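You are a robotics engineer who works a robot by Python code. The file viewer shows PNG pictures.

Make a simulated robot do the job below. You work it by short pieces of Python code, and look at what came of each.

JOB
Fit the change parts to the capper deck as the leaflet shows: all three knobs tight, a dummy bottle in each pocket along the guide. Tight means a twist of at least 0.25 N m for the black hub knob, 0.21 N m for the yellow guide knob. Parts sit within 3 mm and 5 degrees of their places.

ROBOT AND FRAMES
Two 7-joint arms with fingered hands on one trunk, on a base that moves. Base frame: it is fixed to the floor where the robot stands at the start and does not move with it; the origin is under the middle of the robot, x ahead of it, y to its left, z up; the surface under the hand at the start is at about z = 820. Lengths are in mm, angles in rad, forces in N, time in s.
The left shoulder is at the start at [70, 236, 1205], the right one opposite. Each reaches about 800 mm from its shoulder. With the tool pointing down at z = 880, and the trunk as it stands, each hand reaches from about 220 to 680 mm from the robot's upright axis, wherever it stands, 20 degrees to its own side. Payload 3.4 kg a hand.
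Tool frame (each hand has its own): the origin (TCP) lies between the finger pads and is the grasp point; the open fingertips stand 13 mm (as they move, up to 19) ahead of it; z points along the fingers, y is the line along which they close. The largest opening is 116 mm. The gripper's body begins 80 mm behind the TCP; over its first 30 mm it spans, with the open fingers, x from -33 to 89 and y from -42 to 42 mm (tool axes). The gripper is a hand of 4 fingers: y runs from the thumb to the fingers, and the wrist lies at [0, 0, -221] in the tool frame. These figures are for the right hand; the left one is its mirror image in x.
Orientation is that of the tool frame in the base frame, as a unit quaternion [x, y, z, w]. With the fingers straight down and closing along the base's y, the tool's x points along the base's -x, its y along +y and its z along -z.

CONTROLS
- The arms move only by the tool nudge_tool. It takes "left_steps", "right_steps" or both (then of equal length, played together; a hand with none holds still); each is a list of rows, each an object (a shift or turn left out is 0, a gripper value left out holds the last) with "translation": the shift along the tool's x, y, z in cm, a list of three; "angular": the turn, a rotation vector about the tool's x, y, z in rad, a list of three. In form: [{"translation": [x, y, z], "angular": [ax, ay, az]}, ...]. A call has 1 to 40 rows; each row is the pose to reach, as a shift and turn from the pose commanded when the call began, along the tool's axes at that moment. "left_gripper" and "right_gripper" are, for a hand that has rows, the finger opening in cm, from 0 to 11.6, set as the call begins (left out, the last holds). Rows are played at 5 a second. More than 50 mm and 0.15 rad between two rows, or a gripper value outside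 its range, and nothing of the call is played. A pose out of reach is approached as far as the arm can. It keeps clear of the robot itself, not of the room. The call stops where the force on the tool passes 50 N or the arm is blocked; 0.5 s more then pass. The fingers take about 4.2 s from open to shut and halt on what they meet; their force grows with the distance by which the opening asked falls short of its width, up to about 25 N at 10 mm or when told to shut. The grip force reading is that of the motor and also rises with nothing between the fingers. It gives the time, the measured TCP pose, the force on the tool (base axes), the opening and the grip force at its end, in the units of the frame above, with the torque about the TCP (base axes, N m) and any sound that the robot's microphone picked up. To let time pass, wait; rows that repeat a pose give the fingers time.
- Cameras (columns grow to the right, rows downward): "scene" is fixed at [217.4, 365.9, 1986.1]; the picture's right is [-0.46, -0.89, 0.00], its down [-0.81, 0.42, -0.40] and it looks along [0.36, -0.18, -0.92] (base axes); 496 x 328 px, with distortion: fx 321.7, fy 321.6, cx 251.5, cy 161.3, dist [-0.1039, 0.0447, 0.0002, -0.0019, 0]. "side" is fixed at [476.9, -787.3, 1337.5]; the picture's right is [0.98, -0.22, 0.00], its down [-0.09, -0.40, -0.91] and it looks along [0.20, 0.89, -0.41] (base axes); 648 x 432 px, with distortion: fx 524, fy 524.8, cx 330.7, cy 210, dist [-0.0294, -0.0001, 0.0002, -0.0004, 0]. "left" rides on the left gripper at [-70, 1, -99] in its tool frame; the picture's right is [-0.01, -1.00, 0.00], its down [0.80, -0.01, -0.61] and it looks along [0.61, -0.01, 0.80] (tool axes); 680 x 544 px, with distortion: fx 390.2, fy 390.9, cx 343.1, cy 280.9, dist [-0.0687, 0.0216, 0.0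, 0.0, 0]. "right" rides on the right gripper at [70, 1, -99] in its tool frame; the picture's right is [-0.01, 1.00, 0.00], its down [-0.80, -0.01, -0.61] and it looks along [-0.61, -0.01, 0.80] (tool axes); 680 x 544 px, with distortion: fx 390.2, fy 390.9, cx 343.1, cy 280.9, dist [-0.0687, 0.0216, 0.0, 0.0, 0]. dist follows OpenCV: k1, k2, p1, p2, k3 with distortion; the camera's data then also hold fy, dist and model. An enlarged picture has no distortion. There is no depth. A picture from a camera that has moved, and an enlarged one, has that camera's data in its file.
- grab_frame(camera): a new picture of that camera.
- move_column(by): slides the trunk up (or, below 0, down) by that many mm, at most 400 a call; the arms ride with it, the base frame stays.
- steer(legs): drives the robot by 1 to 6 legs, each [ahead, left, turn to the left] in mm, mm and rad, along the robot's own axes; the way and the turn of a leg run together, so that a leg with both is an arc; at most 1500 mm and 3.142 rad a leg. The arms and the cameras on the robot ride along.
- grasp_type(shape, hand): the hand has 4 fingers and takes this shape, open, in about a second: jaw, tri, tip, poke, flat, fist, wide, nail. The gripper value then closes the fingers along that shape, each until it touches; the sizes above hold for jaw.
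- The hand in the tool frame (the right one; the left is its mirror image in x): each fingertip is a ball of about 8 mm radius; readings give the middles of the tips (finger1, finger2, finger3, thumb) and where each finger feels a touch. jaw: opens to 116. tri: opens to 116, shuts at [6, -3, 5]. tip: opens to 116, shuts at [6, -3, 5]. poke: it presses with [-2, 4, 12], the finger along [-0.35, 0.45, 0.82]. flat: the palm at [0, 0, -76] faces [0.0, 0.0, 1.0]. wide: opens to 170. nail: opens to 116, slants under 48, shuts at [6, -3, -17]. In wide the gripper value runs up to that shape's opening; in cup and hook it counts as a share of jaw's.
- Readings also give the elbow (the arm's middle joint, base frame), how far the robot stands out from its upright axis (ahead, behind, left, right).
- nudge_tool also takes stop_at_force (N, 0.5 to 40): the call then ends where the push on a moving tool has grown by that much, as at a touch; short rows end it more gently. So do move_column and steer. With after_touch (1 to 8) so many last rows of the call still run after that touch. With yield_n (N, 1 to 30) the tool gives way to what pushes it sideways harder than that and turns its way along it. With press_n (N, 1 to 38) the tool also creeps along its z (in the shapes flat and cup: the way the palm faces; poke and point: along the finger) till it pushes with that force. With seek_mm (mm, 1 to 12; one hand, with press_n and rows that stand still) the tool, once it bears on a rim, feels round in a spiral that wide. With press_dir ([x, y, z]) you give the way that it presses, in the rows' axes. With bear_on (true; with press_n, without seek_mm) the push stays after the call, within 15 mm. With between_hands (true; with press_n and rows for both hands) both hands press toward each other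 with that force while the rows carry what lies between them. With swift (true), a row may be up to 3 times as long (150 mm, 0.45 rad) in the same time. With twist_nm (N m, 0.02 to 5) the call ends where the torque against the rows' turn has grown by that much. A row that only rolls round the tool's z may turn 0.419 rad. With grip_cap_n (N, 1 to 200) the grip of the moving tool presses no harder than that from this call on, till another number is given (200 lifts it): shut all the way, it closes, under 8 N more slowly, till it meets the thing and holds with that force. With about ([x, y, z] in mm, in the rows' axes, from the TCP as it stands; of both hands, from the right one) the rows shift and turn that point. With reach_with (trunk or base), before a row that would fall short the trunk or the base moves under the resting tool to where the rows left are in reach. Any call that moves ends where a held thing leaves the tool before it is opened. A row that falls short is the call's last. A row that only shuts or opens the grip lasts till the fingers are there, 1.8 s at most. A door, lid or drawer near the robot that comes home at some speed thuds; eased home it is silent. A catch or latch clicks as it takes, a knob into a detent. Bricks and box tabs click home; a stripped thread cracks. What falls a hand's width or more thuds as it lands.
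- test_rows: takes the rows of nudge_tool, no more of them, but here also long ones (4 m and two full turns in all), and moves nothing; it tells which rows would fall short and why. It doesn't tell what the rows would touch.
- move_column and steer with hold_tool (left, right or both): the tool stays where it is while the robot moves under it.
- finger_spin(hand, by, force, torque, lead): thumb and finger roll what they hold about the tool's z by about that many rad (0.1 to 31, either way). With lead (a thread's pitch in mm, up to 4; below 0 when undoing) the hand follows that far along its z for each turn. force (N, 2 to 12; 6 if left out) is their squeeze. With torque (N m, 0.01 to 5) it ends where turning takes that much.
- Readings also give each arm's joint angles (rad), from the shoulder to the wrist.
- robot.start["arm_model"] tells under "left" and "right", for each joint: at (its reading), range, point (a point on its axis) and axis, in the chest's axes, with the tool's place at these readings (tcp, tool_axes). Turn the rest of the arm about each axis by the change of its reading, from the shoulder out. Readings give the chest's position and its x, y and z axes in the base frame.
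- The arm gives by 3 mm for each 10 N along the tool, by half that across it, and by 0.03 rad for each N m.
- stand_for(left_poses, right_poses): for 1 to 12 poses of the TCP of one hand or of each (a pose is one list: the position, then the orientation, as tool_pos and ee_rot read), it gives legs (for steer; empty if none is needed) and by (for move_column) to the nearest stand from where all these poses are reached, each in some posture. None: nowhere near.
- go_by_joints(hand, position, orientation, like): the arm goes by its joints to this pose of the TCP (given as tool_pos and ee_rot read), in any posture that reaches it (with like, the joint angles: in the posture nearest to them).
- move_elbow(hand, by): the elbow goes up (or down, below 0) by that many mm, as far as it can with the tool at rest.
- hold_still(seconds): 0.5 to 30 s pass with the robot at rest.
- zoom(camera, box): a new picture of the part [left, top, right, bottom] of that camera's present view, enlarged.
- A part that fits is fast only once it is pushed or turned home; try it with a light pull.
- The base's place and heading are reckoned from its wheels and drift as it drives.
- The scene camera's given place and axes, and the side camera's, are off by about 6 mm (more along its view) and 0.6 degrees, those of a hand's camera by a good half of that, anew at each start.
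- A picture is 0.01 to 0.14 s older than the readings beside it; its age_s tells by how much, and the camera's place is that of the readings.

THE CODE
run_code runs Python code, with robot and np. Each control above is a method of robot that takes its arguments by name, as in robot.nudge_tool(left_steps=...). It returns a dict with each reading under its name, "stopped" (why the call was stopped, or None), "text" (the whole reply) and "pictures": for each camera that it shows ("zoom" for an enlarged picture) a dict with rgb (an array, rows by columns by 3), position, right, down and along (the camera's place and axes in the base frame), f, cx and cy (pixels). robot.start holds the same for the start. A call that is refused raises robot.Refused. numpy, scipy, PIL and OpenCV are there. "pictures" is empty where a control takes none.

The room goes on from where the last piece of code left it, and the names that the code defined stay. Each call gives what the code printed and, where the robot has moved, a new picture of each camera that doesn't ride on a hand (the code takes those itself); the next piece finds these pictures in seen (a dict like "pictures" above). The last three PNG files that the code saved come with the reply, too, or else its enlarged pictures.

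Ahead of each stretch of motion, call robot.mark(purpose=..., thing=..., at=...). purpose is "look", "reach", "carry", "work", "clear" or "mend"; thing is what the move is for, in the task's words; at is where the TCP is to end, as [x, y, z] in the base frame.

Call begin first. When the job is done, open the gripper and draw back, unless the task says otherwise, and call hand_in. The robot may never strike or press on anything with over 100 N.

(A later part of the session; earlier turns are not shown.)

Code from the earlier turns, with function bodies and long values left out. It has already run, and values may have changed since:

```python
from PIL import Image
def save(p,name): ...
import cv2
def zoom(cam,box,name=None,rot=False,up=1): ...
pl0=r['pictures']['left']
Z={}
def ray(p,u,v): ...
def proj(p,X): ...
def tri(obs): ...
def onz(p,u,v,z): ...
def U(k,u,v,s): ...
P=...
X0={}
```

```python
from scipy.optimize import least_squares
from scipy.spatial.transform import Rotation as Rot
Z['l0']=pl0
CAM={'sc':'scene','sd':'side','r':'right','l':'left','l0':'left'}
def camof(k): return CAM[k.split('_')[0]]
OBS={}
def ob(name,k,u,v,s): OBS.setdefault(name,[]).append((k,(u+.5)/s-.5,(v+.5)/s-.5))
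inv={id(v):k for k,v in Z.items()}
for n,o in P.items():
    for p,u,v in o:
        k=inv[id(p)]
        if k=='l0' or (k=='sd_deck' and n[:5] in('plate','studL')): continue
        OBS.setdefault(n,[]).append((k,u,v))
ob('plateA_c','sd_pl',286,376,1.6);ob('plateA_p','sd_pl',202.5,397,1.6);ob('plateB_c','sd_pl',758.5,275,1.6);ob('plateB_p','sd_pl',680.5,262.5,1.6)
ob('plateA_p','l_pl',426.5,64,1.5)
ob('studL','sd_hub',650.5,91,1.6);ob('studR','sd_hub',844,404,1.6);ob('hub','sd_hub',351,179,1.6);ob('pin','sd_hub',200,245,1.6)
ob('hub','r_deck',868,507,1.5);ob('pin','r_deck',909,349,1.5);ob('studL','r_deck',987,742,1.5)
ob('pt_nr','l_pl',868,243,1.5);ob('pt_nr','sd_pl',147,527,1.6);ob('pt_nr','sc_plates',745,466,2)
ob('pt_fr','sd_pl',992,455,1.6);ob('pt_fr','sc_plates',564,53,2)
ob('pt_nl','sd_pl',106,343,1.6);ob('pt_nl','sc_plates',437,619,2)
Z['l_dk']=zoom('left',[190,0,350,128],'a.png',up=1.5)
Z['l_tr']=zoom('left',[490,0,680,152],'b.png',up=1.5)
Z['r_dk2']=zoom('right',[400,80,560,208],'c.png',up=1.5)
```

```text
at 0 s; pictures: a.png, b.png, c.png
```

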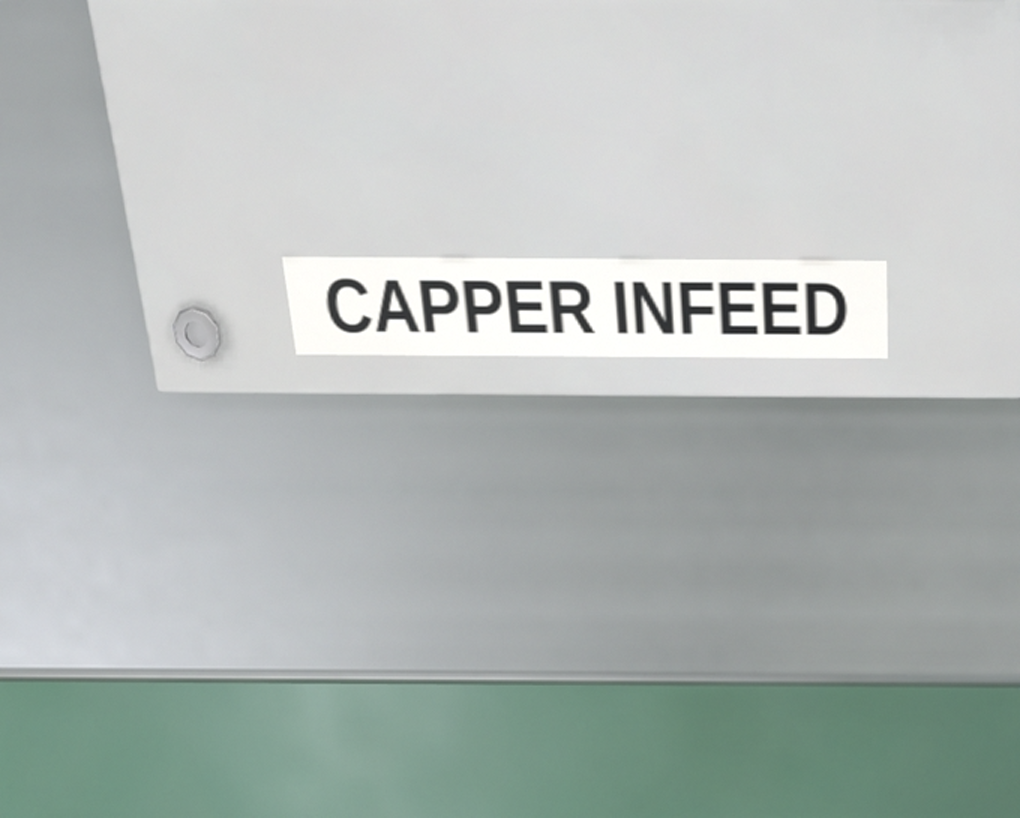

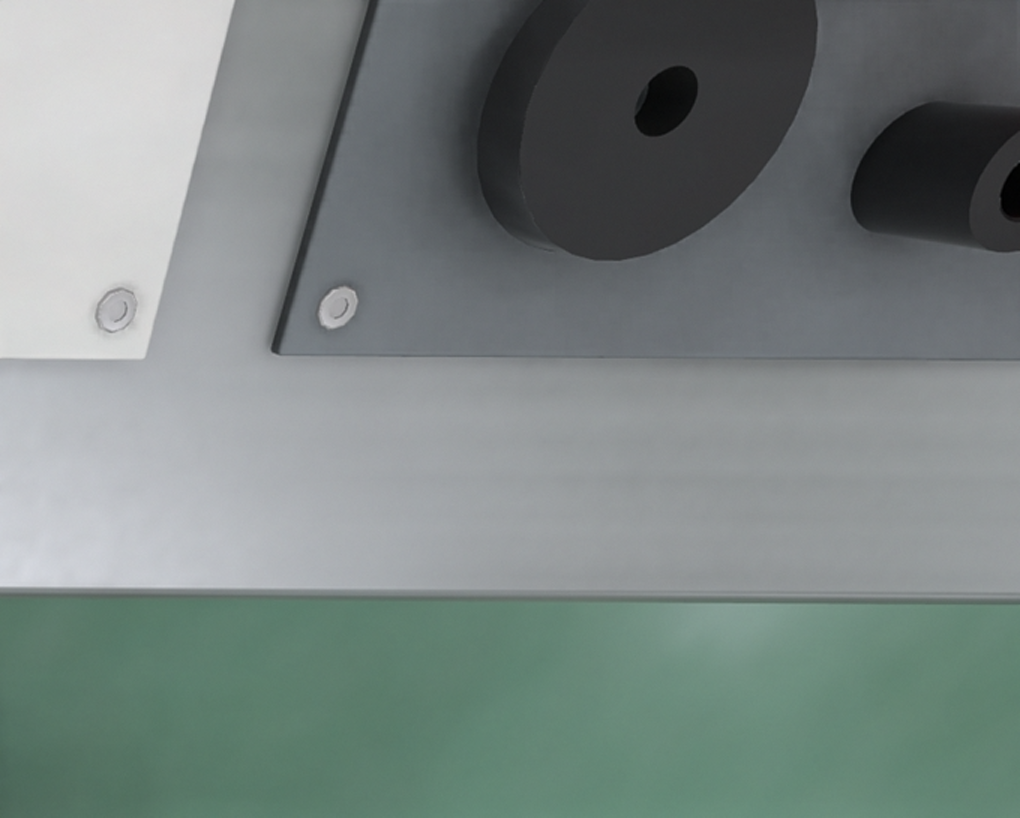

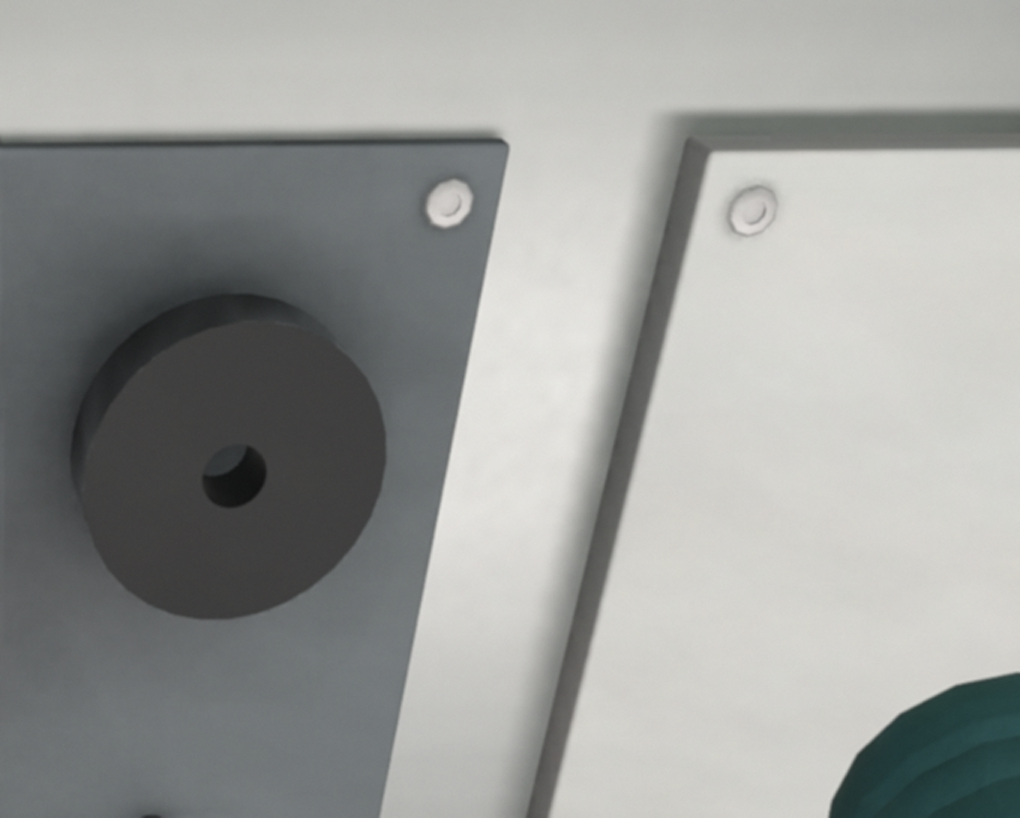

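```python
ob('dk_nl','l_dk',197,333,1.5);ob('dk_nr','l_tr',116.5,310,1.5);ob('tr_nl','l_tr',338,307,1.5);ob('hubknob','l_tr',666,101,1.5)
ob('dk_nr','r_dk2',752.5,210.5,1.5);ob('tr_nl','r_dk2',449.5,203.5,1.5);ob('hubknob','r_dk2',234.5,476,1.5)
CAMS=['scene','side','left','right']
ERR={c:np.zeros(6) for c in CAMS}
def corr(p,cam,e=None):
    e=ERR[cam] if e is None else e
    R=np.c_[p['right'],p['down'],p['along']]
    u,s,vt=np.linalg.svd(R);R=u@vt
    R2=R@Rot.from_rotvec(e[3:]).as_matrix()
    q=dict(p); q['position']=np.array(p['position'])+R@e[:3]; q['right'],q['down'],q['along']=R2.T
    return q
def C(k): return corr(Z[k],camof(k))
SAMEZ=[['tr_nl','tr_nr','tr_fl','tr_fr','pt_nr','pt_fr','pt_nl'],['dk_nr','dk_fr','dk_fl','dk_nl'],['plateA_c','plateA_p','plateB_c','plateB_p'],['gh1','gh2'],['bot1','bot2','bot3'],['yel1','yel2'],['slv1','slv2'],['studL','studR']]
XP={}
def bundle(verbose=True,extra=None):
    names=list(OBS)
    for n in names:
        if n not in XP:
            XP[n]=tri([(C(k),u,v) for k,u,v in OBS[n]])[0] if len(OBS[n])>1 else onz(C(OBS[n][0][0]),*OBS[n][0][1:],880)
    def res(x,rep=False):
        E={c:x[6*i:6*i+6]*[1,1,1,.001,.001,.001] for i,c in enumerate(CAMS)}; X=dict(zip(names,x[24:].reshape(-1,3)))
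        out=[]; cc={}
        for n in names:
            for k,u,v in OBS[n]:
                if k not in cc: cc[k]=corr(Z[k],camof(k),E[camof(k)])
                p=cc[k]; d=np.linalg.norm(X[n]-p['position'])
                e=(proj(p,X[n])-[u,v])/p['f']*d
                sig=np.hypot(0.6/p['f']*d,0.1 if camof(k) in('scene','side') else 0.35)
                out+=list(e/sig)
                if rep and np.linalg.norm(e/sig)>2.5: print('  out',n,k,e)
        for c in CAMS:
            s=[4,4,6,.007,.007,.007] if c in('scene','side') else [2.2,2.2,3,.004,.004,.004]
            out+=list(E[c]/s)
        for g in SAMEZ:
            g=[n for n in g if n in X]
            zs=np.array([X[n][2] for n in g]); out+=list((zs-zs.mean())/0.15)
        if extra: out+=list(extra(X,E))
        return np.array(out)
    x0=np.r_[np.concatenate([ERR[c]*[1,1,1,1000,1000,1000] for c in CAMS]),np.concatenate([XP[n] for n in names])]
    s=least_squares(res,x0,loss='soft_l1',f_scale=2)
    res(s.x,True)
    sd=np.sqrt(np.diag(np.linalg.pinv(s.jac.T@s.jac)))
    for i,c in enumerate(CAMS):
        ERR[c]=s.x[6*i:6*i+6]*[1,1,1,.001,.001,.001]; print(c,s.x[6*i:6*i+6],sd[6*i:6*i+6])
    for i,n in enumerate(names):
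        XP[n]=s.x[24+3*i:27+3*i]
        if verbose: print(n,XP[n],sd[24+3*i:27+3*i])
    print('cost',s.cost,len(s.fun)-len(s.x))
bundle()
```

```text
scene [-1.  -1.   5.1 -5.6  5.2  1.2] [3.  3.  4.3 2.5 2.4 2.2]
side [-0.7  1.4 -1.   3.4 -1.9  3.4] [2.5 2.3 4.  0.9 2.1 1.3]
left [-1.2  1.8 -0.8 -2.7 -1.8 -0.8] [2.  1.9 1.9 3.7 3.  2.7]
right [-1.   0.3  1.7  2.3  2.5  0.4] [1.7 1.7 1.9 1.9 2.1 1.9]
plateA_c [599.6 527.5 852.6] [2.3 3.2 2.7]
plateA_p [568.2 512.8 852.7] [2.2 3.2 2.7]
plateB_c [790.3 598.2 852.7] [2.8 3.7 2.7]
plateB_p [764.1 620.3 852.7] [2.8 3.7 2.7]
studL [723.7 322.9 889.9] [2.3 2.6 2.6]
hubknob [565.2  -5.9 850.7] [1.8 1.8 2.7]
yel1 [672.5 -67.3 843.7] [2.1 1.9 2.7]
yel2 [ 671.3 -238.4  843.7] [2.1 2.1 2.7]
slv1 [553.5 -77.2 856.4] [1.9 1.8 2.7]
slv2 [ 657.2 -111.5  856.4] [2.  1.9 2.7]
spacer [ 636.1 -178.2  852.2] [2.  2.  2.7]
gh1 [779.2 -24.8 852.7] [2.4 2.  2.7]
gh2 [ 779.8 -208.8  852.7] [2.4 2.2 2.7]
bot1 [606.5 -76.1 926.3] [1.9 1.8 2.4]
bot2 [ 561.9 -150.   926.3] [1.8 1.9 2.4]
bot3 [ 580.6 -238.9  926.3] [1.9 2.1 2.4]
tr_nl [528.9  30.3 823.7] [1.8 1.8 2.8]
tr_nr [ 529.3 -264.6  823.7] [1.9 2.2 2.8]
tr_fl [832.5  30.4 823.7] [2.6 2.1 2.8]
tr_fr [ 832.8 -263.8  823.7] [2.6 2.3 2.8]
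dk_nr [528.8  78.6 830.5] [1.8 1.8 2.7]
dk_fr [787.1  78.6 830.5] [2.4 2.  2.8]
dk_fl [786.7 383.3 830.5] [2.6 2.8 2.8]
dk_nl [528.  382.4 830.5] [2.1 2.5 2.7]
studR [724.1 138.3 889.9] [2.2 2.3 2.6]
hub [635.1 230.3 912.2] [2.1 2.3 2.5]
pin [601.2 231.  899.4] [2.  2.3 2.6]
pt_nr [543.  465.8 823.7] [2.2 2.9 2.8]
pt_fr [847.  466.2 823.7] [2.9 3.2 2.8]
pt_nl [542.5 659.5 823.7] [2.5 3.8 2.8]
cost 9.953478238944879 94
at 0 s; pictures: none, as the robot has not moved
```

```python
def W(k,u,v,s,z): return onz(C(k),(u+.5)/s-.5,(v+.5)/s-.5,z)
def zat(k,u,v,s,xy):
    o,d=ray(C(k),(u+.5)/s-.5,(v+.5)/s-.5); t=(np.array(xy[:2])-o[:2])@d[:2]/(d[:2]@d[:2]); return (o+t*d)
def wid(k,px,s,X):
    p=C(k); return px/s/p['f']*((X-p['position'])@p['along'])
cA=XP['plateA_c'];cB=XP['plateB_c']
for u,v in [(603,281),(671,289),(728,339),(748,398),(732,475),(682,535),(605,564),(535,556),(476,505),(457,441),(477,363),(527,309),(495,465),(710,365),(570,531),(633,313)]:
    q=W('sc_plates',u,v,2,cA[2])-cA; print('A',round(np.hypot(*q[:2]),1),round(np.degrees(np.arctan2(q[1],q[0])),1))
for n in 'AB':
    q=XP['plate%s_p'%n]-XP['plate%s_c'%n];print(n,'pin',np.hypot(*q[:2]),np.degrees(np.arctan2(q[1],q[0])))
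print('thick',zat('sd_pl',234,490,1.6,W('sd_pl',234,463,1.6,cA[2])))
print('hole',wid('sd_pl',59,1.6,cA),wid('sd_pl',27,1.6,XP['plateA_p']))
h=XP['hub']
print('shaft',wid('sd_hub',90,1.6,h-[0,0,25]),'thread',wid('sd_hub',45,1.6,h),'pin',wid('sd_hub',36,1.6,XP['pin']),'flange',wid('sd_hub',408,1.6,h-[0,0,68]))
print('shoulder',zat('sd_hub',354,264,1.6,h),'flange top',zat('sd_hub',360,462,1.6,h))
s=XP['studR'];print('stud',wid('sd_hub',47,1.6,s-[0,0,20]),wid('sd_hub',39,1.6,s),zat('sd_hub',843,484,1.6,s),zat('sd_hub',841,660,1.6,s))
for n,w in [('hubknob',113),('yel2',93),('yel1',77),('slv2',55),('spacer',108),('bot3',71),('bot3',113),('spacer',59),('slv2',30),('yel2',25),('hubknob',25),('gh2',31)]: print(n,wid('sd_tray',w,1.6,XP[n]))
g=[W('r_tray',u,v,1.5,852.7) for u,v in [(165,589),(264,575),(783,571),(882,584),(527,732),(527,799)]]
for q in g: print(q)
Z['sd_t1']=zoom('side',[262,255,382,335],'a.png',up=1.6)
Z['sd_t2']=zoom('side',[298,315,436,407],'b.png',up=1.6)
Z['sd_t3']=zoom('side',[350,255,480,385],'c.png',up=1.6)
```

```text
A 84.5 -21.5
A 85.7 -50.1
A 85.0 -83.2
A 86.0 -109.5
A 86.4 -140.4
A 86.9 -169.3
A 85.4 160.0
A 85.5 132.3
A 84.6 99.7
A 84.8 71.9
A 85.0 39.6
A 84.8 11.0
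A 65.7 87.7
A 68.8 -89.8
A 67.0 143.0
A 65.0 -37.7
A pin 34.686183642002156 -154.95685067326508
B pin 34.291826853087734 139.91445542470385
thick [572.2 446.1 842.8]
hole 21.26482701336454 9.59697512764092
shaft 20.09594775985853 thread 9.958094693029244 pin 7.9602899902414554 flange 92.50326580466884
shoulder [635.3 230.3 891.8] flange top [635.4 230.3 842.9]
stud 9.952583761114566 8.196210714461406 [724.1 138.3 871.3] [724.2 138.3 829.2]
hubknob 49.76827628652546
yel2 32.682877869273966
yel1 32.75547048916886
slv2 22.131741907194588
spacer 40.22769848699552
bot3 23.192081707785285
bot3 36.911341309573764
spacer 21.976242691969777
slv2 12.07185922210614
yel2 8.785719857331712
hubknob 11.010680594364041
gh2 11.554069896647784
[ 716.5 -261.1  852.7]
[ 710.  -220.1  852.7]
[709.8 -12.5 852.7]
[716.5  28.2 852.7]
[ 796.2 -116.5  852.7]
[ 838.4 -117.4  852.7]
at 0 s; pictures: a.png, b.png, c.png
```

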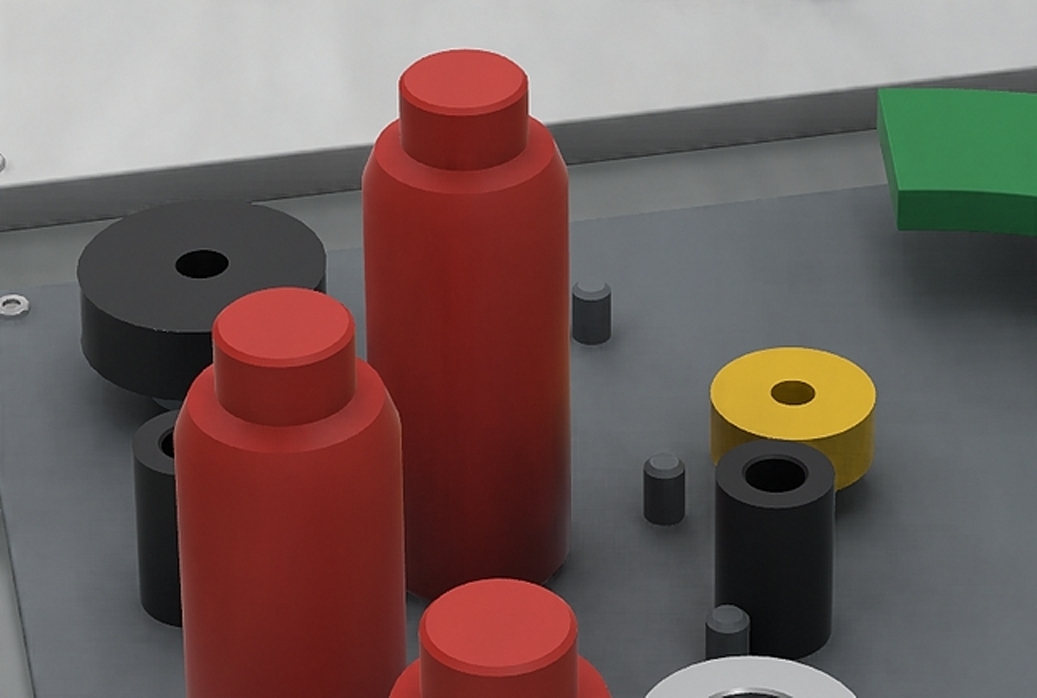

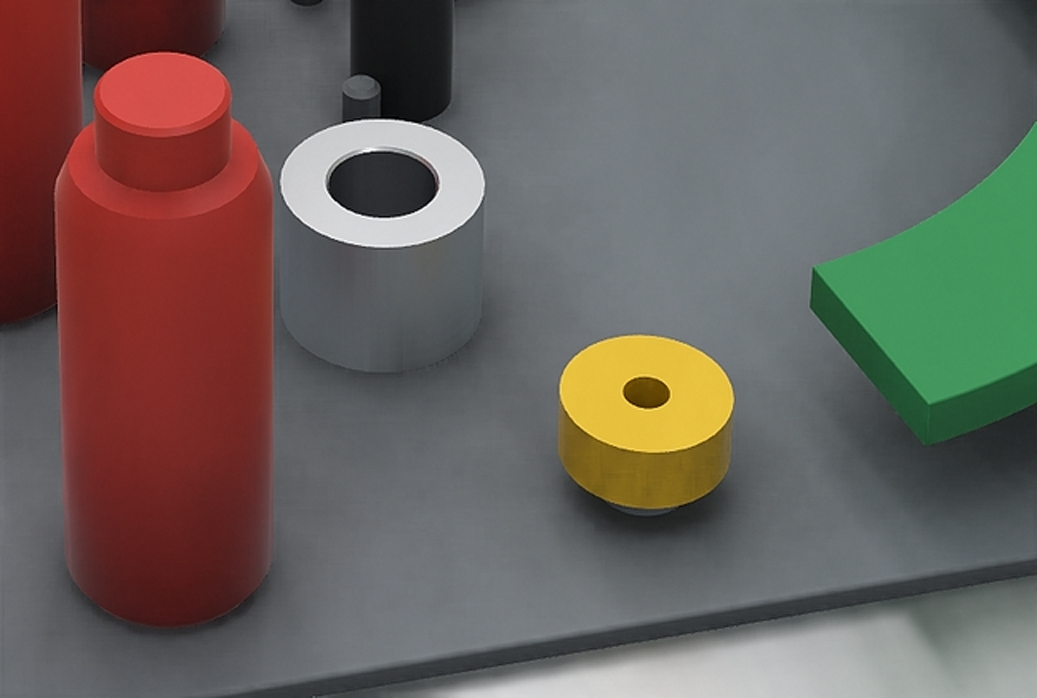

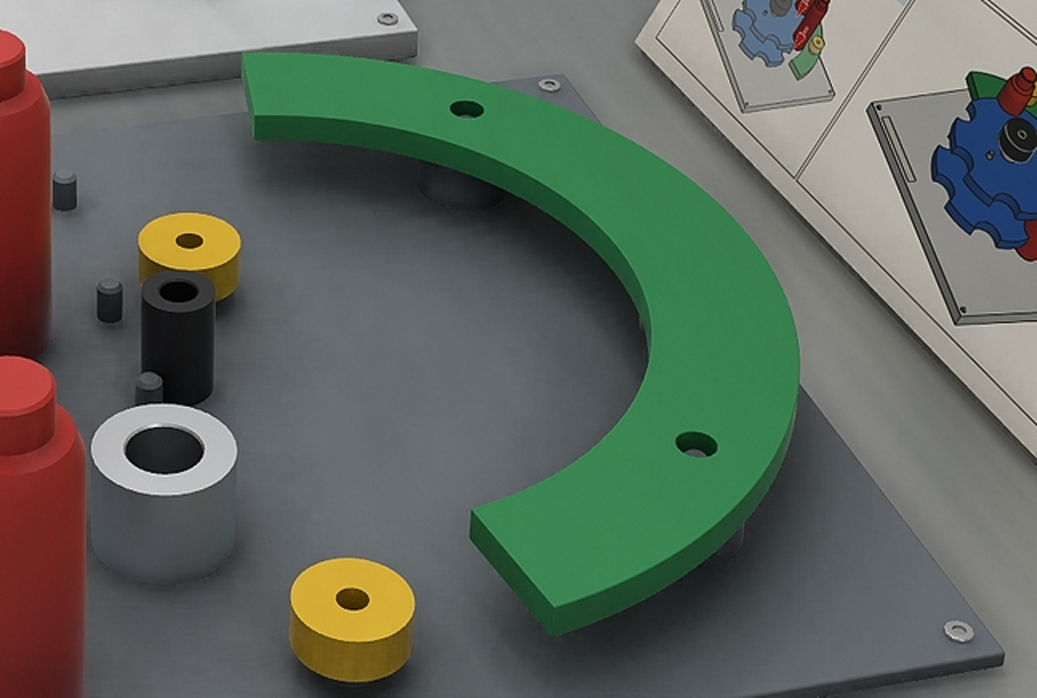

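```python
Z['sc_base']=zoom('scene',[60,120,420,328],'a.png',up=2)
Z['l_base']=zoom('left',[200,80,640,500],'b.png',up=1.5)
print('edge',W('l_dk',500,680,1.5,819),W('l_tr',500,598,1.5,819),W('l_pl',500,690,1.5,819))
def qd(yaw): # tool down, turned by yaw about base z from the start orientation
    return (Rot.from_euler('z',yaw)*Rot.from_quat([0,1,0,0]))
def pose(p,yaw): return list(map(float,p))+list(qd(np.radians(yaw)).as_quat())
r=robot.stand_for(left_poses=[pose([600,527,850],0),pose([790,598,850],0),pose([635,230,850],0),pose([635,230,950],0)],
 right_poses=[pose([817,-117,850],90),pose([762,230,870],90),pose([553,-77,850],0),pose([724,323,860],0),pose([580,-239,920],0),pose([678,305,1020],0)])
print(r['text'])
```

```text
edge [470.9 339.5 819. ] [471.7 -28.8 819. ] [469.8 562.2 819. ]
legs: [[450.0, 225.0, 0.0]]
by: 100.0
at 0 s; pictures: scene, side, a.png, b.png
```

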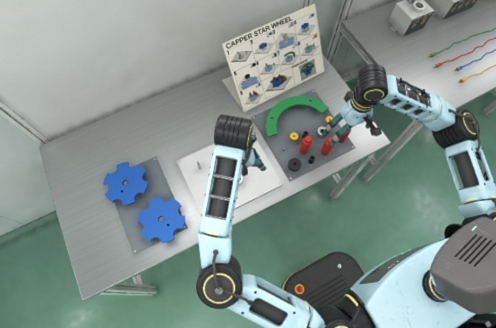

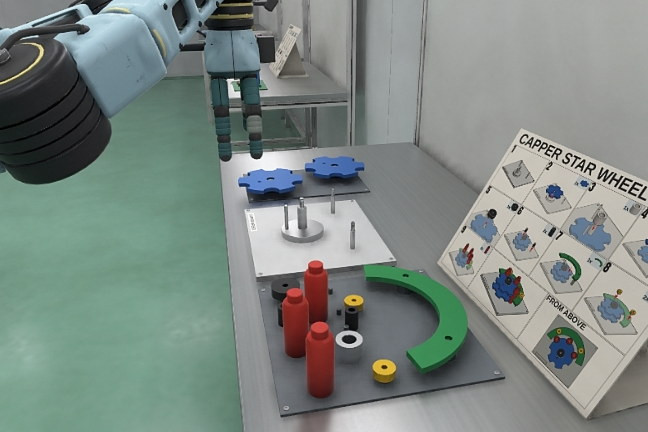

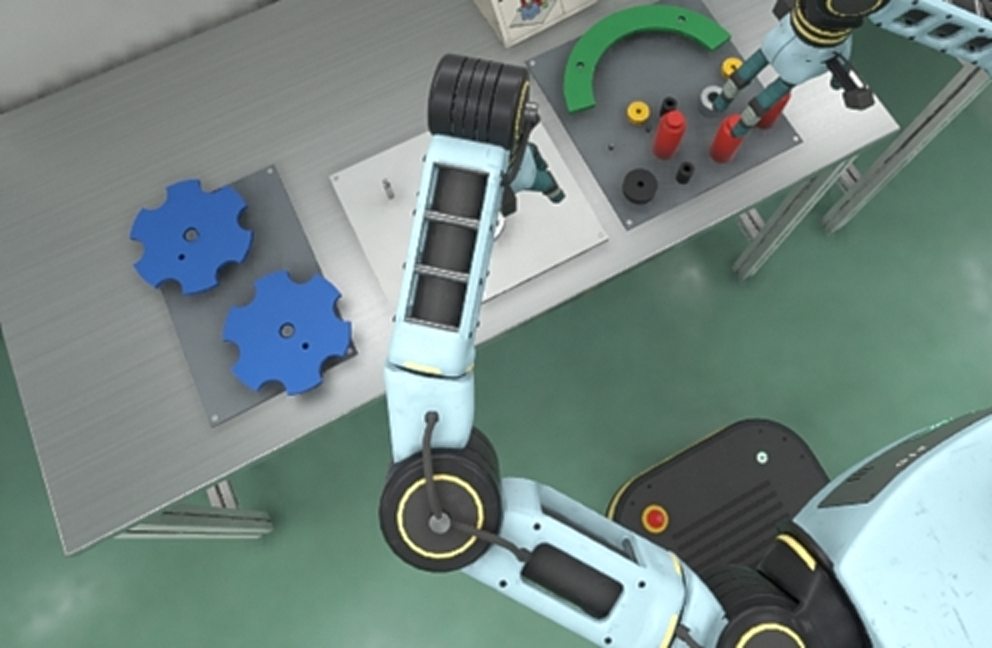

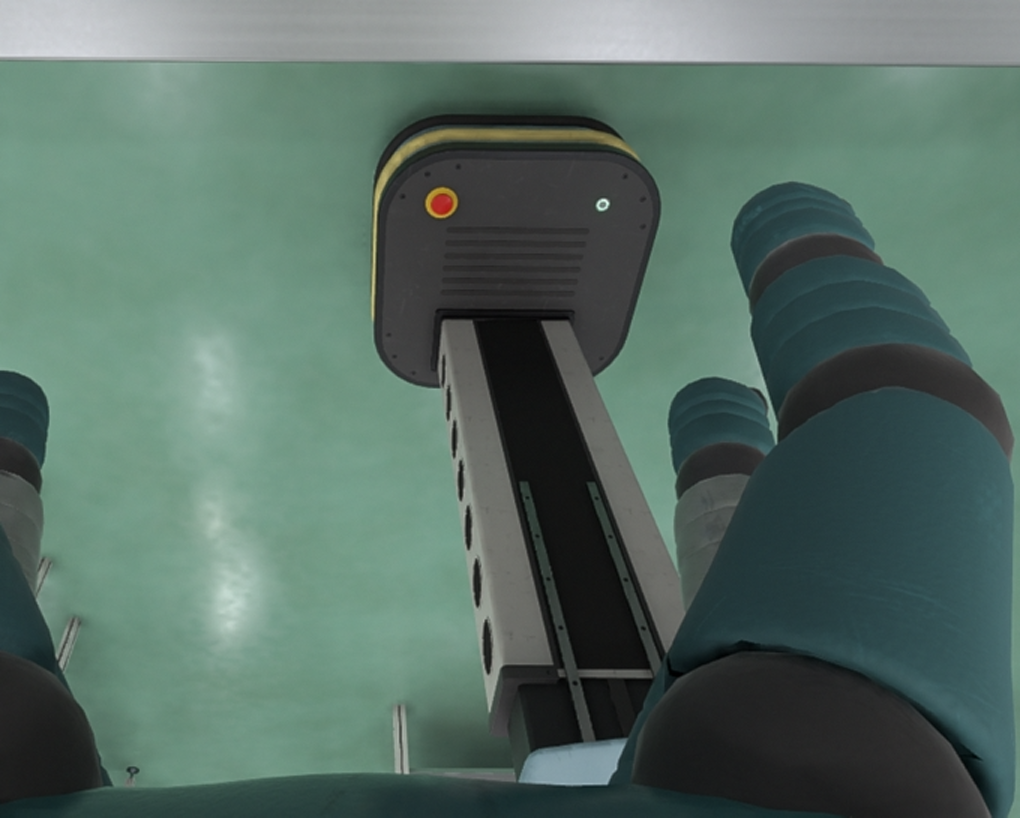

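```python
AM=robot.start['arm_model']
def fk(h,q,full=False):
    m=AM[h]; R=np.eye(3); t=np.zeros(3); pts=[];axs=[]
    for i in range(7):
        a=np.array(m['axis'][i]);a=a/np.linalg.norm(a);p=np.array(m['point'][i])
        pts.append(R@p+t);axs.append(R@a)
        Ri=Rot.from_rotvec(a*(q[i]-m['at'][i])).as_matrix()
        t=t+R@(p-Ri@p); R=R@Ri
    P_=R@np.array(m['tcp'])+t; Rt=R@np.array(m['tool_axes']).T
    return (P_,Rt,np.array(pts),np.array(axs)) if full else (P_,Rt)
def ik(h,p,Rm,q0,it=80):
    q=np.array(q0,float); rg=np.array(AM[h]['range'])
    for _ in range(it):
        P_,Rt,pts,axs=fk(h,q,True)
        e=np.r_[(p-P_)/300,Rot.from_matrix(Rm@Rt.T).as_rotvec()]
        if np.linalg.norm(e)<1e-3: break
        J=np.r_[np.cross(axs,P_-pts).T/300,axs.T]
        mid=rg.mean(1);hw=(rg[:,1]-rg[:,0])/2
        Jp=J.T@np.linalg.inv(J@J.T+0.003*np.eye(6))
        dq=Jp@e+(np.eye(7)-Jp@J)@(-0.1*((q-mid)/hw)**5)
        dq*=min(1,0.3/np.abs(dq).max()); q=np.clip(q+dq,rg[:,0],rg[:,1])
    return q,np.linalg.norm(e[:3])*300,np.linalg.norm(e[3:])
for h in ['left','right']:
    p=np.array(AM[h]['point']); print(np.linalg.norm(p[3]-p[1]),np.linalg.norm(p[5]-p[3]))
    print([ (a,round(np.linalg.norm(np.diff(fk(h,np.r_[AM[h]['at'][:3],a,AM[h]['at'][4:]],True)[2][[1,5]],axis=0)))) for a in (0.035,0.2,0.4,0.6,1,2,2.3,2.5)])
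for z in (1000,1100,1200): print('trunk front',z,W('sc_base',880,440,2,z),W('l_base',580,745,1.5,z))
print('legs',W('sc_base',270,525,2,0),W('sc_base',738,272,2,0))
print('estop',tri([(C('sc_base'),655/2,518/2),(C('l_base'),442/1.5,203/1.5)]))
print('base front',W('l_base',510,116,1.5,50), 'col',W('l_base',510,320,1.5,230))
# outline of the near fingers, left hand, in its plane
def rect_tool(p,tp,tq,x=-19,name='a.png',s=4):
    Rm=Rot.from_quat(tq).as_matrix()
    ys=np.arange(-115,115,1/s);zs=np.arange(-100,30,1/s); Y,Zz=np.meshgrid(ys,zs)
    X=np.c_[np.full(Y.size,x),Y.ravel(),Zz.ravel()]@Rm.T+tp
    uv=proj(p,X).astype('float32')
    im=cv2.remap(np.asarray(p['rgb']).astype('uint8'),uv[:,0].reshape(Y.shape),uv[:,1].reshape(Y.shape),cv2.INTER_CUBIC)
    for y in range(-100,101,20): im[::4,int((y+115)*s)]=[255,255,0]
    for z in range(-80,21,20): im[int((z+100)*s),::4]=[255,255,0] if z else [255,0,0]
    Image.fromarray(im).save(name)
rect_tool(pl0,np.array(robot.start['left_tool_pos']),robot.start['left_ee_rot'])
```

```text
275.0146541550105 304.7556070033823
[(0.035, 578), (0.2, 580), (0.4, 577), (0.6, 568), (1, 534), (2, 361), (2.3, 289), (2.5, 238)]
275.0788432431691 304.7696507200151
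[(0.035, 578), (0.2, 580), (0.4, 577), (0.6, 568), (1, 534), (2, 361), (2.3, 289), (2.5, 238)]
trunk front 1000 [ 128.6  -36.8 1000. ] [   6.3   71.3 1000. ]
trunk front 1100 [ 137.9    4.1 1100. ] [ 207.2  134.8 1100. ]
trunk front 1200 [ 147.3   45.1 1200. ] [ 408.1  198.2 1200. ]
legs [503.1 836.8   0. ] [ 514.5 -378.4    0. ]
estop (array([139.7, 123.1, 250.2]), [0.0, 0.0])
base front [208.   -2.6  50. ] col [-77.6 -11.8 230. ]
at 0 s; pictures: a.png
```

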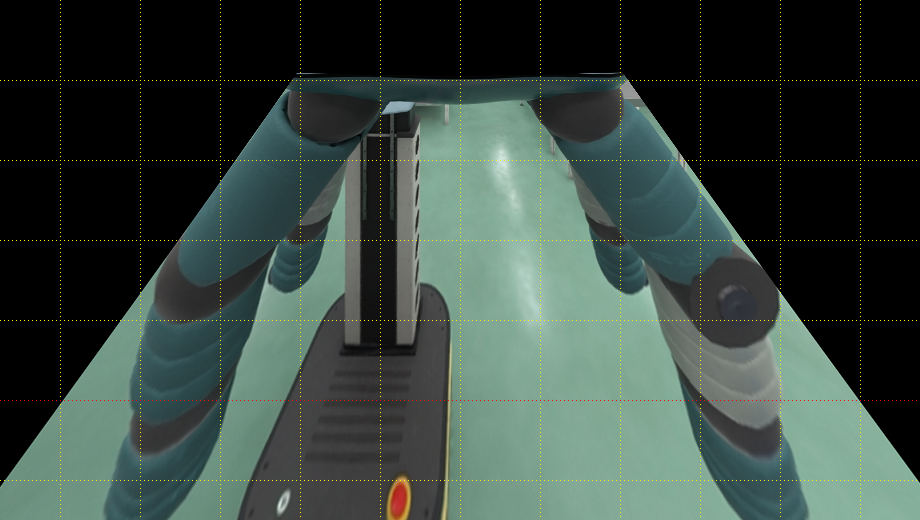

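```python
for i in range(2):
    r=robot.grab_frame(camera='right'); print(r['text'][:300], r['pictures']['right']['position'], [k for k in r])
def chk(bx,by,dz):
    ch=np.array([5+bx,by,1204+dz]); print('== stand',bx,by,dz)
    for h,L in [('left',[([600,527,835],115),([600,527,835],-65),([635,230,835],89),([635,230,835],-91),([635,230,930],89),([790,598,835],50),([790,598,835],-130)]),
                ('right',[([636,-178,843],135),([635,230,870],135),([565,-6,843],90),([553,-77,850],0),([724,323,860],90),([724,323,860],180),([817,-117,850],90),([762,230,870],90),([607,-76,1030],90),([562,-150,1030],90),([678,305,1020],90)])]:
        for p,y in L:
            q0=np.array(AM[h]['at']); q0[6]+=np.radians(y)*(1 if h=='left' else -1)*.9
            q,ep,er=ik(h,np.array(p)-ch,qd(np.radians(y)).as_matrix(),q0)
            print(h,p,y,np.round(q,2).tolist(),round(ep),round(er,2),fk(h,q,True)[2][3]+ch)
chk(250,280,30)
```

```text
taken [ 428.1 -102.5 1249.8] ['stopped', 'text', 'taken', 'pictures']
taken [ 428.1 -102.5 1249.8] ['stopped', 'text', 'taken', 'pictures']
== stand 250 280 30
left [600, 527, 835] 115 [1.16, 1.17, -1.75, 2.13, -2.02, 1.2, 1.49] 0 0.0 [ 440.5  756.6 1177.7]
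left [600, 527, 835] -65 [1.16, 1.17, -1.75, 2.13, -2.02, 1.2, -1.65] 0 0.0 [ 440.3  756.6 1177.4]
left [635, 230, 835] 89 [1.25, 0.11, -1.79, 1.51, -1.88, 1.31, 1.46] 0 0.0 [ 580.6  517.  1143.7]
left [635, 230, 835] -91 [1.25, 0.11, -1.79, 1.51, -1.88, 1.31, -1.68] 0 0.0 [ 580.6  517.  1143.6]
left [635, 230, 930] 89 [1.45, 0.15, -1.7, 1.66, -1.7, 1.43, 1.51] 0 0.0 [ 593.2  528.4 1197.6]
left [790, 598, 835] 50 [1.23, 0.8, -1.62, 1.2, -1.69, 1.22, -0.27] 0 0.0 [ 520.3  691.2 1163.5]
left [790, 598, 835] -130 [1.32, 0.79, -1.76, 1.21, -1.61, 1.17, -3.0] 1 0.4 [ 525.   690.6 1176.5]
right [636, -178, 843] 135 [1.01, 1.47, -1.51, 1.72, 1.43, -1.1, -3.0] 1 0.64 [ 370.  -225.9 1205.9]
right [635, 230, 870] 135 [1.15, 0.49, -1.58, 1.86, 1.16, -1.48, -2.54] 0 0.0 [ 553.4  -61.2 1130.6]
right [565, -6, 843] 90 [0.88, 1.38, -1.48, 2.25, 1.08, -1.21, -2.18] 0 0.0 [ 384.2 -219.9 1185. ]
right [553, -77, 850] 0 [0.86, 1.6, -1.48, 2.23, 1.18, -1.08, -0.85] 0 0.0 [ 338.1 -231.  1223. ]
right [724, 323, 860] 90 [1.2, 0.04, -1.56, 1.17, 1.23, -1.43, -1.99] 0 0.0 [ 576.9   61.1 1134.9]
right [724, 323, 860] 180 [1.4, 0.01, -1.85, 1.17, 1.52, -1.24, -3.0] 1 0.52 [ 589.7   66.8 1180.1]
right [817, -117, 850] 90 [1.19, 0.76, -1.44, 0.89, 1.44, -1.3, -3.0] 0 0.01 [ 524.3 -125.2 1157.1]
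right [762, 230, 870] 90 [1.21, 0.28, -1.5, 1.27, 1.25, -1.44, -2.15] 0 0.0 [ 574.8   -5.8 1140.2]
right [607, -76, 1030] 90 [1.22, 1.59, -1.17, 2.22, 1.61, -1.61, -2.51] 0 0.0 [ 344.7 -230.7 1237.5]
right [562, -150, 1030] 90 [1.2, 1.9, -1.21, 2.22, 1.67, -1.51, -2.8] 0 0.0 [ 266.7 -224.5 1265.9]
right [678, 305, 1020] 90 [1.45, 0.21, -1.42, 1.61, 1.46, -1.7, -1.76] 0 0.0 [ 593.1   14.3 1206.1]
at 0 s; pictures: none, as the robot has not moved
```

```python
S=dict(robot.start)
def upd(r,show=None):
    for k,v in r.items():
        if k!='pictures': S[k]=v
    if r.get('stopped'): print('STOPPED:',r['stopped'])
    if show: rep(show,r)
    return r
def tp(h): return np.array(S[h+'_tool_pos'],float)
def tR(h): return Rot.from_quat(S[h+'_ee_rot'])
def ypr(R):
    return np.degrees((R*qd(0).inv()).as_euler('zyx'))
def rep(h,r=None):
    print('t',S['time'],h,tp(h),'yaw,pitch,roll',np.round(ypr(tR(h)),2).tolist(),'F',S[h+'_ft_force'],'T',S[h+'_wrist_torque'],'open',S[h+'_opening'],'grip',S[h+'_gripper_force'])
    print('   q',S[h+'_joint angles'],'tips',S[h+'_fingertips'])
    if r:
        for l in r['text'].split('\n'):
            k=l.split(':')[0]
            if k not in robot.start and l.strip(): print('   |',l)
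robot.mark(purpose='reach',thing='star wheel plate',at=[751,521,1186])
r=upd(robot.steer(legs=[[240,270,0]])); print(r['text'])
Z['l_1']=robot.grab_frame(camera='left')['pictures']['left']; save(Z['l_1'],'a.png')
Z['r_1']=robot.grab_frame(camera='right')['pictures']['right']; save(Z['r_1'],'b.png')
print(Z['l_1']['position'],Z['r_1']['position'])
```

```text
time: 2.8
left_tool_pos: [752.7, 528.7, 1185.4]
left_ee_rot: [0.001, 1.0, -0.001, -0.002]
left_ft_force: [-0.1, -0.6, 0.0]
left_wrist_torque: [0.01, -0.01, 0.02]
left_opening: 115.8
left_gripper_force: 0.1
left_shape: jaw
left_fingertips: [[-19.0, 65.7, 4.2], [19.3, 66.2, 5.1], [19.3, -66.4, 4.6], [-18.5, -65.9, 5.2]]
left_joint angles: [1.869, 0.745, -1.361, 1.374, -1.421, 2.012, -0.885]
left_elbow: [521.4, 675.2, 1274.2]
right_tool_pos: [741.4, 173.4, 1149.6]
right_ee_rot: [0.001, 1.0, -0.001, -0.002]
right_ft_force: [0.7, -0.3, 0.0]
right_wrist_torque: [-0.01, 0.02, 0.0]
right_opening: 115.7
right_gripper_force: 0.0
right_shape: jaw
right_fingertips: [[18.1, 66.5, 5.6], [-18.8, 65.5, 5.4], [-18.6, -66.2, 5.3], [19.3, -66.2, 5.3]]
right_joint angles: [1.674, 0.415, -1.178, 1.412, 1.599, -2.012, -0.55]
right_elbow: [569.3, -46.7, 1244.9]
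trunk travel left (down, up): [-712.0, 228.0]
robot x, y, heading: [242.5, 276.7, -0.003]
stands out: [608.0, 263.0, 472.0, 396.0]
chest position: [244.8, 276.5, 1204.4]
chest axes: [[1.0, -0.0015, -0.004], [0.0015, 1.0, -0.0012], [0.004, 0.0012, 1.0]]
[ 823.5  529.5 1284.3] [ 669.9  174.1 1248.5]
at 3 s; pictures: scene, side, a.png, b.png
```

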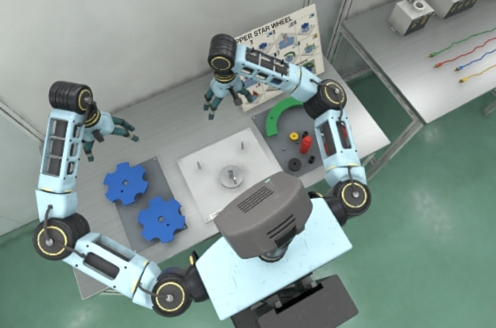

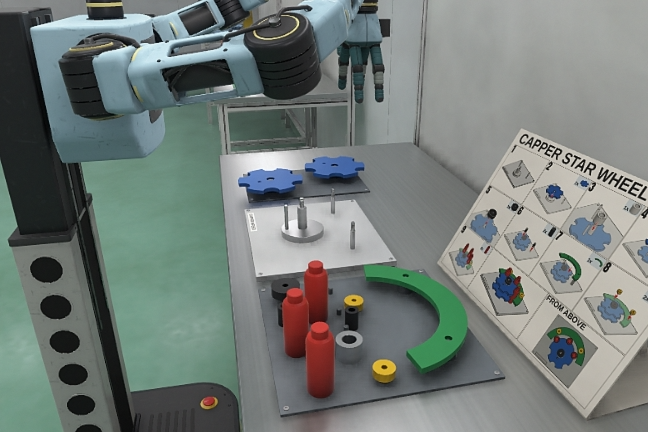

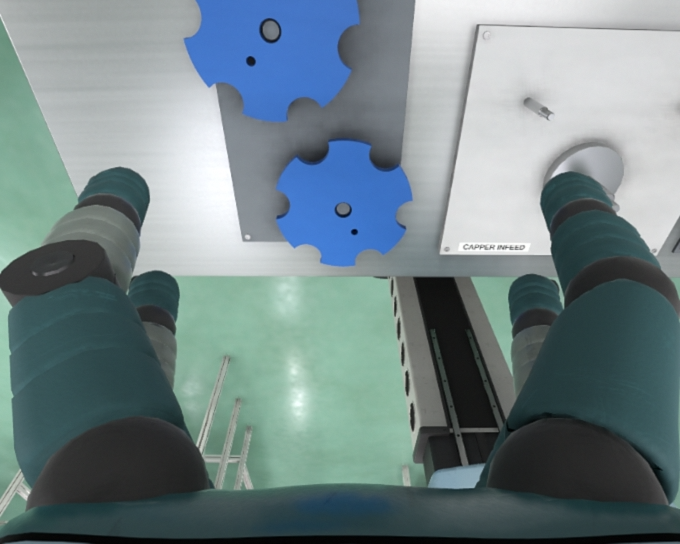

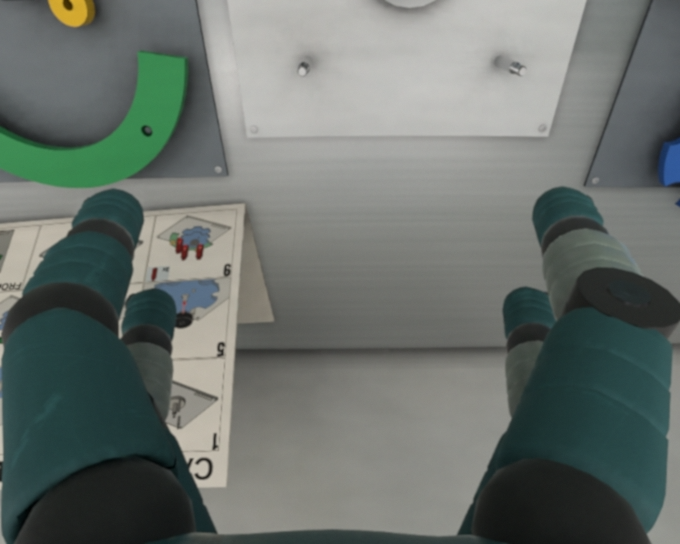

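```python
from scipy import ndimage as ndi
from scipy.optimize import minimize
RAD={'plateA_c':10.6,'plateB_c':10.6,'plateA_p':4.8,'plateB_p':4.8,'hub':4.0,'pin':3.0,'studL':3.0,'studR':3.0,'hubknob':25,'yel1':16.3,'yel2':16.3,'slv1':6,'slv2':6,'spacer':20,'gh1':5.8,'gh2':5.8,'bot1':10.5,'bot2':10.5,'bot3':10.5}
for n in XP:
    if n[:3] in('tr_','dk_','pt_'): RAD[n]=4.5
SIZE={'scene':(496,328),'side':(648,432),'left':(680,544),'right':(680,544)}
PFX={'scene':'sc','side':'sd','left':'l','right':'r'}
cnt=[0]
def grab(cam,name=None):
    p=robot.grab_frame(camera=cam)['pictures'][cam]
    if name: save(p,name)
    return p
def zoomat(cam,X,half,name=None,up=1.5,full=None,minz=6):
    full=full or grab(cam); p=corr(full,cam); w,h=SIZE[cam]
    u,v=proj(p,X); hp=max(half*p['f']/((X-p['position'])@p['along']),h/minz/2); wp=hp*w/h
    hp=min(hp,h/2);wp=min(wp,w/2)
    u=np.clip(u,wp,w-wp);v=np.clip(v,hp,h-hp)
    cnt[0]+=1;k='%s_z%d'%(PFX[cam],cnt[0])
    Z[k]=zoom(cam,[int(u-wp),int(v-hp),int(u+wp),int(v+hp)],name,up=up); return k
def rectify(k,X,half,s,ex=(0,-1,0),ey=(-1,0,0)):
    g=(np.arange(int(2*half*s)+1)/s-half); A,B=np.meshgrid(g,g)
    Pw=X+A.reshape(-1,1)*np.array(ex)+B.reshape(-1,1)*np.array(ey)
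    uv=proj(C(k),Pw).astype('float32')
    return cv2.remap(np.asarray(Z[k]['rgb']).astype('uint8'),uv[:,0].reshape(A.shape),uv[:,1].reshape(A.shape),cv2.INTER_CUBIC,borderMode=cv2.BORDER_REPLICATE)
def circ(k,X,r,search=6,dr=0.08,ex=(0,-1,0),ey=(-1,0,0)):
    X=np.array(X,float); half=r*1.15+search+2; s=120/half
    im=rectify(k,X,half,s,ex,ey); f=np.sqrt(im.astype(float)+4)
    gx=np.stack([ndi.gaussian_filter(f[...,c],1.2,order=(0,1)) for c in range(3)]); gy=np.stack([ndi.gaussian_filter(f[...,c],1.2,order=(1,0)) for c in range(3)])
    Jxx=(gx*gx).sum(0);Jyy=(gy*gy).sum(0);Jxy=(gx*gy).sum(0)
    th=np.linspace(0,2*np.pi,90,endpoint=False);ct,st=np.cos(th),np.sin(th)
    def sc(a,b,rr):
        a=np.atleast_1d(a)[:,None];b=np.atleast_1d(b)[:,None]
        co=[(b+rr*st+half)*s,(a+rr*ct+half)*s]
        m=lambda J:ndi.map_coordinates(J,co,order=1)
        xx,yy,xy=m(Jxx),m(Jyy),m(Jxy)
        rad=xx*ct*ct+yy*st*st+2*xy*ct*st; tan=xx+yy-rad
        return (np.maximum(rad-3*tan,0)**.3).mean(1)
    g=np.arange(-search,search+.01,1.5/s);A,B=[x.ravel() for x in np.meshgrid(g,g)]
    best=max(((v.max(),A[v.argmax()],B[v.argmax()],rr) for rr in r*np.linspace(1-dr,1+dr,5) for v in [sc(A,B,rr)]))
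    o=minimize(lambda x:-sc(x[0],x[1],np.clip(x[2],r*(1-dr),r*(1+dr)))[0],best[1:],method='Nelder-Mead',options={'initial_simplex':np.array(best[1:])+np.r_[np.zeros((1,3)),np.eye(3)/s]})
    a,b,rr=o.x; rr=np.clip(rr,r*(1-dr),r*(1+dr)); Xn=X+a*np.array(ex)+b*np.array(ey)
    im=im.copy()
    for t in th[::3]: cv2.circle(im,(int(round((a+rr*np.cos(t)+half)*s)),int(round((b+rr*np.sin(t)+half)*s))),1,(255,0,255),-1)
    return Xn,rr,-o.fun,cv2.resize(im,(240,240))
def montage(ims,name,cols=5):
    ims=list(ims)
    cols=min(cols,len(ims))
    while len(ims)%cols: ims.append(np.zeros_like(ims[0]))
    Image.fromarray(np.vstack([np.hstack(ims[i:i+cols]) for i in range(0,len(ims),cols)])).save(name)
CAND={}
def survey(cam,names,name,search=6):
    full=grab(cam); ims=[]; CAND[cam]={}
    for n in names:
        u,v=proj(corr(full,cam),XP[n]); w,h=SIZE[cam]
        if not(3<u<w-3 and 3<v<h-3): continue
        k=zoomat(cam,XP[n],RAD[n]*1.2+search+4,full=full)
        Xn,rr,sco,im=circ(k,XP[n],RAD[n],search)
        CAND[cam][n]=(k,*proj(C(k),Xn)); print(cam,n,Xn-XP[n],round(rr,2),round(sco,2))
        cv2.putText(im,n,(3,15),0,.55,(255,255,0),2); ims.append(im)
    if ims: montage(ims,name)
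def accept(cam,skip=()):
    for n,o in CAND[cam].items():
        if n not in skip: OBS.setdefault(n,[]).append(o)
    CAND[cam]={}
survey('left',['plateA_c','plateA_p','plateB_c','plateB_p','pt_nl','dk_nl','dk_fl','dk_nr','studL'],'a.png',9)
survey('right',['studL','studR','dk_fl','dk_fr','tr_fl','gh1','pt_fr','yel1'],'b.png',9)
survey('scene',['studL','studR','hub','pin','dk_fl','dk_fr','dk_nl','plateA_c','plateA_p','plateB_c','plateB_p','pt_nl','pt_fr','gh1','yel1'],'c.png',4)
```

```text
left plateA_c [-1.2  0.7  0. ] 10.57 1.4
left plateA_p [-0.7  0.8  0. ] 4.63 1.44
left plateB_c [-1.   1.5  0. ] 10.56 1.45
left plateB_p [-1.1  1.3  0. ] 4.66 1.36
left pt_nl [-0.9  0.7  0. ] 4.14 0.6
left dk_nl [-0.3  0.5  0. ] 4.17 0.67
left dk_fl [-1.1  0.3  0. ] 4.14 0.55
left dk_nr [0.3 0.  0. ] 4.33 0.54
left studL [-0.4  0.4  0. ] 3.01 0.78
right studL [ 0.7 -0.2  0. ] 3.03 0.83
right studR [0.4 0.2 0. ] 3.09 1.23
right dk_fl [ 0.7 -0.8  0. ] 4.17 0.47
right dk_fr [ 0.5 -0.2  0. ] 4.14 0.53
right tr_fl [ 0.3 -0.3  0. ] 4.14 0.62
right gh1 [ 0.6 -0.2  0. ] 5.65 1.12
right pt_fr [ 0.8 -0.2  0. ] 4.14 0.64
right yel1 [-0.1 -0.3  0. ] 16.16 0.94
scene studL [-0.2 -0.3  0. ] 2.93 0.39
scene studR [-0.5  0.5  0. ] 2.88 0.37
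scene hub [-0.5  0.1  0. ] 3.83 0.39
scene pin [-0.6 -0.6  0. ] 2.87 0.52
scene dk_fl [-0.3 -0.6  0. ] 4.28 0.38
scene dk_fr [-0.3  0.1  0. ] 4.23 0.46
scene dk_nl [-0.4 -0.1  0. ] 4.3 0.41
scene plateA_c [-0.6 -0.1  0. ] 10.4 1.07
scene plateA_p [0.  0.1 0. ] 4.42 0.88
scene plateB_c [-0.2 -0.   0. ] 10.47 0.94
scene plateB_p [-0.1 -0.   0. ] 4.42 0.9
scene pt_nl [-0.2 -0.   0. ] 4.14 0.39
scene pt_fr [0.2 0.4 0. ] 4.14 0.52
scene gh1 [0.  0.2 0. ] 5.53 0.83
scene yel1 [-0.5  0.1  0. ] 16.28 1.07
at 3 s; pictures: a.png, b.png, c.png
```

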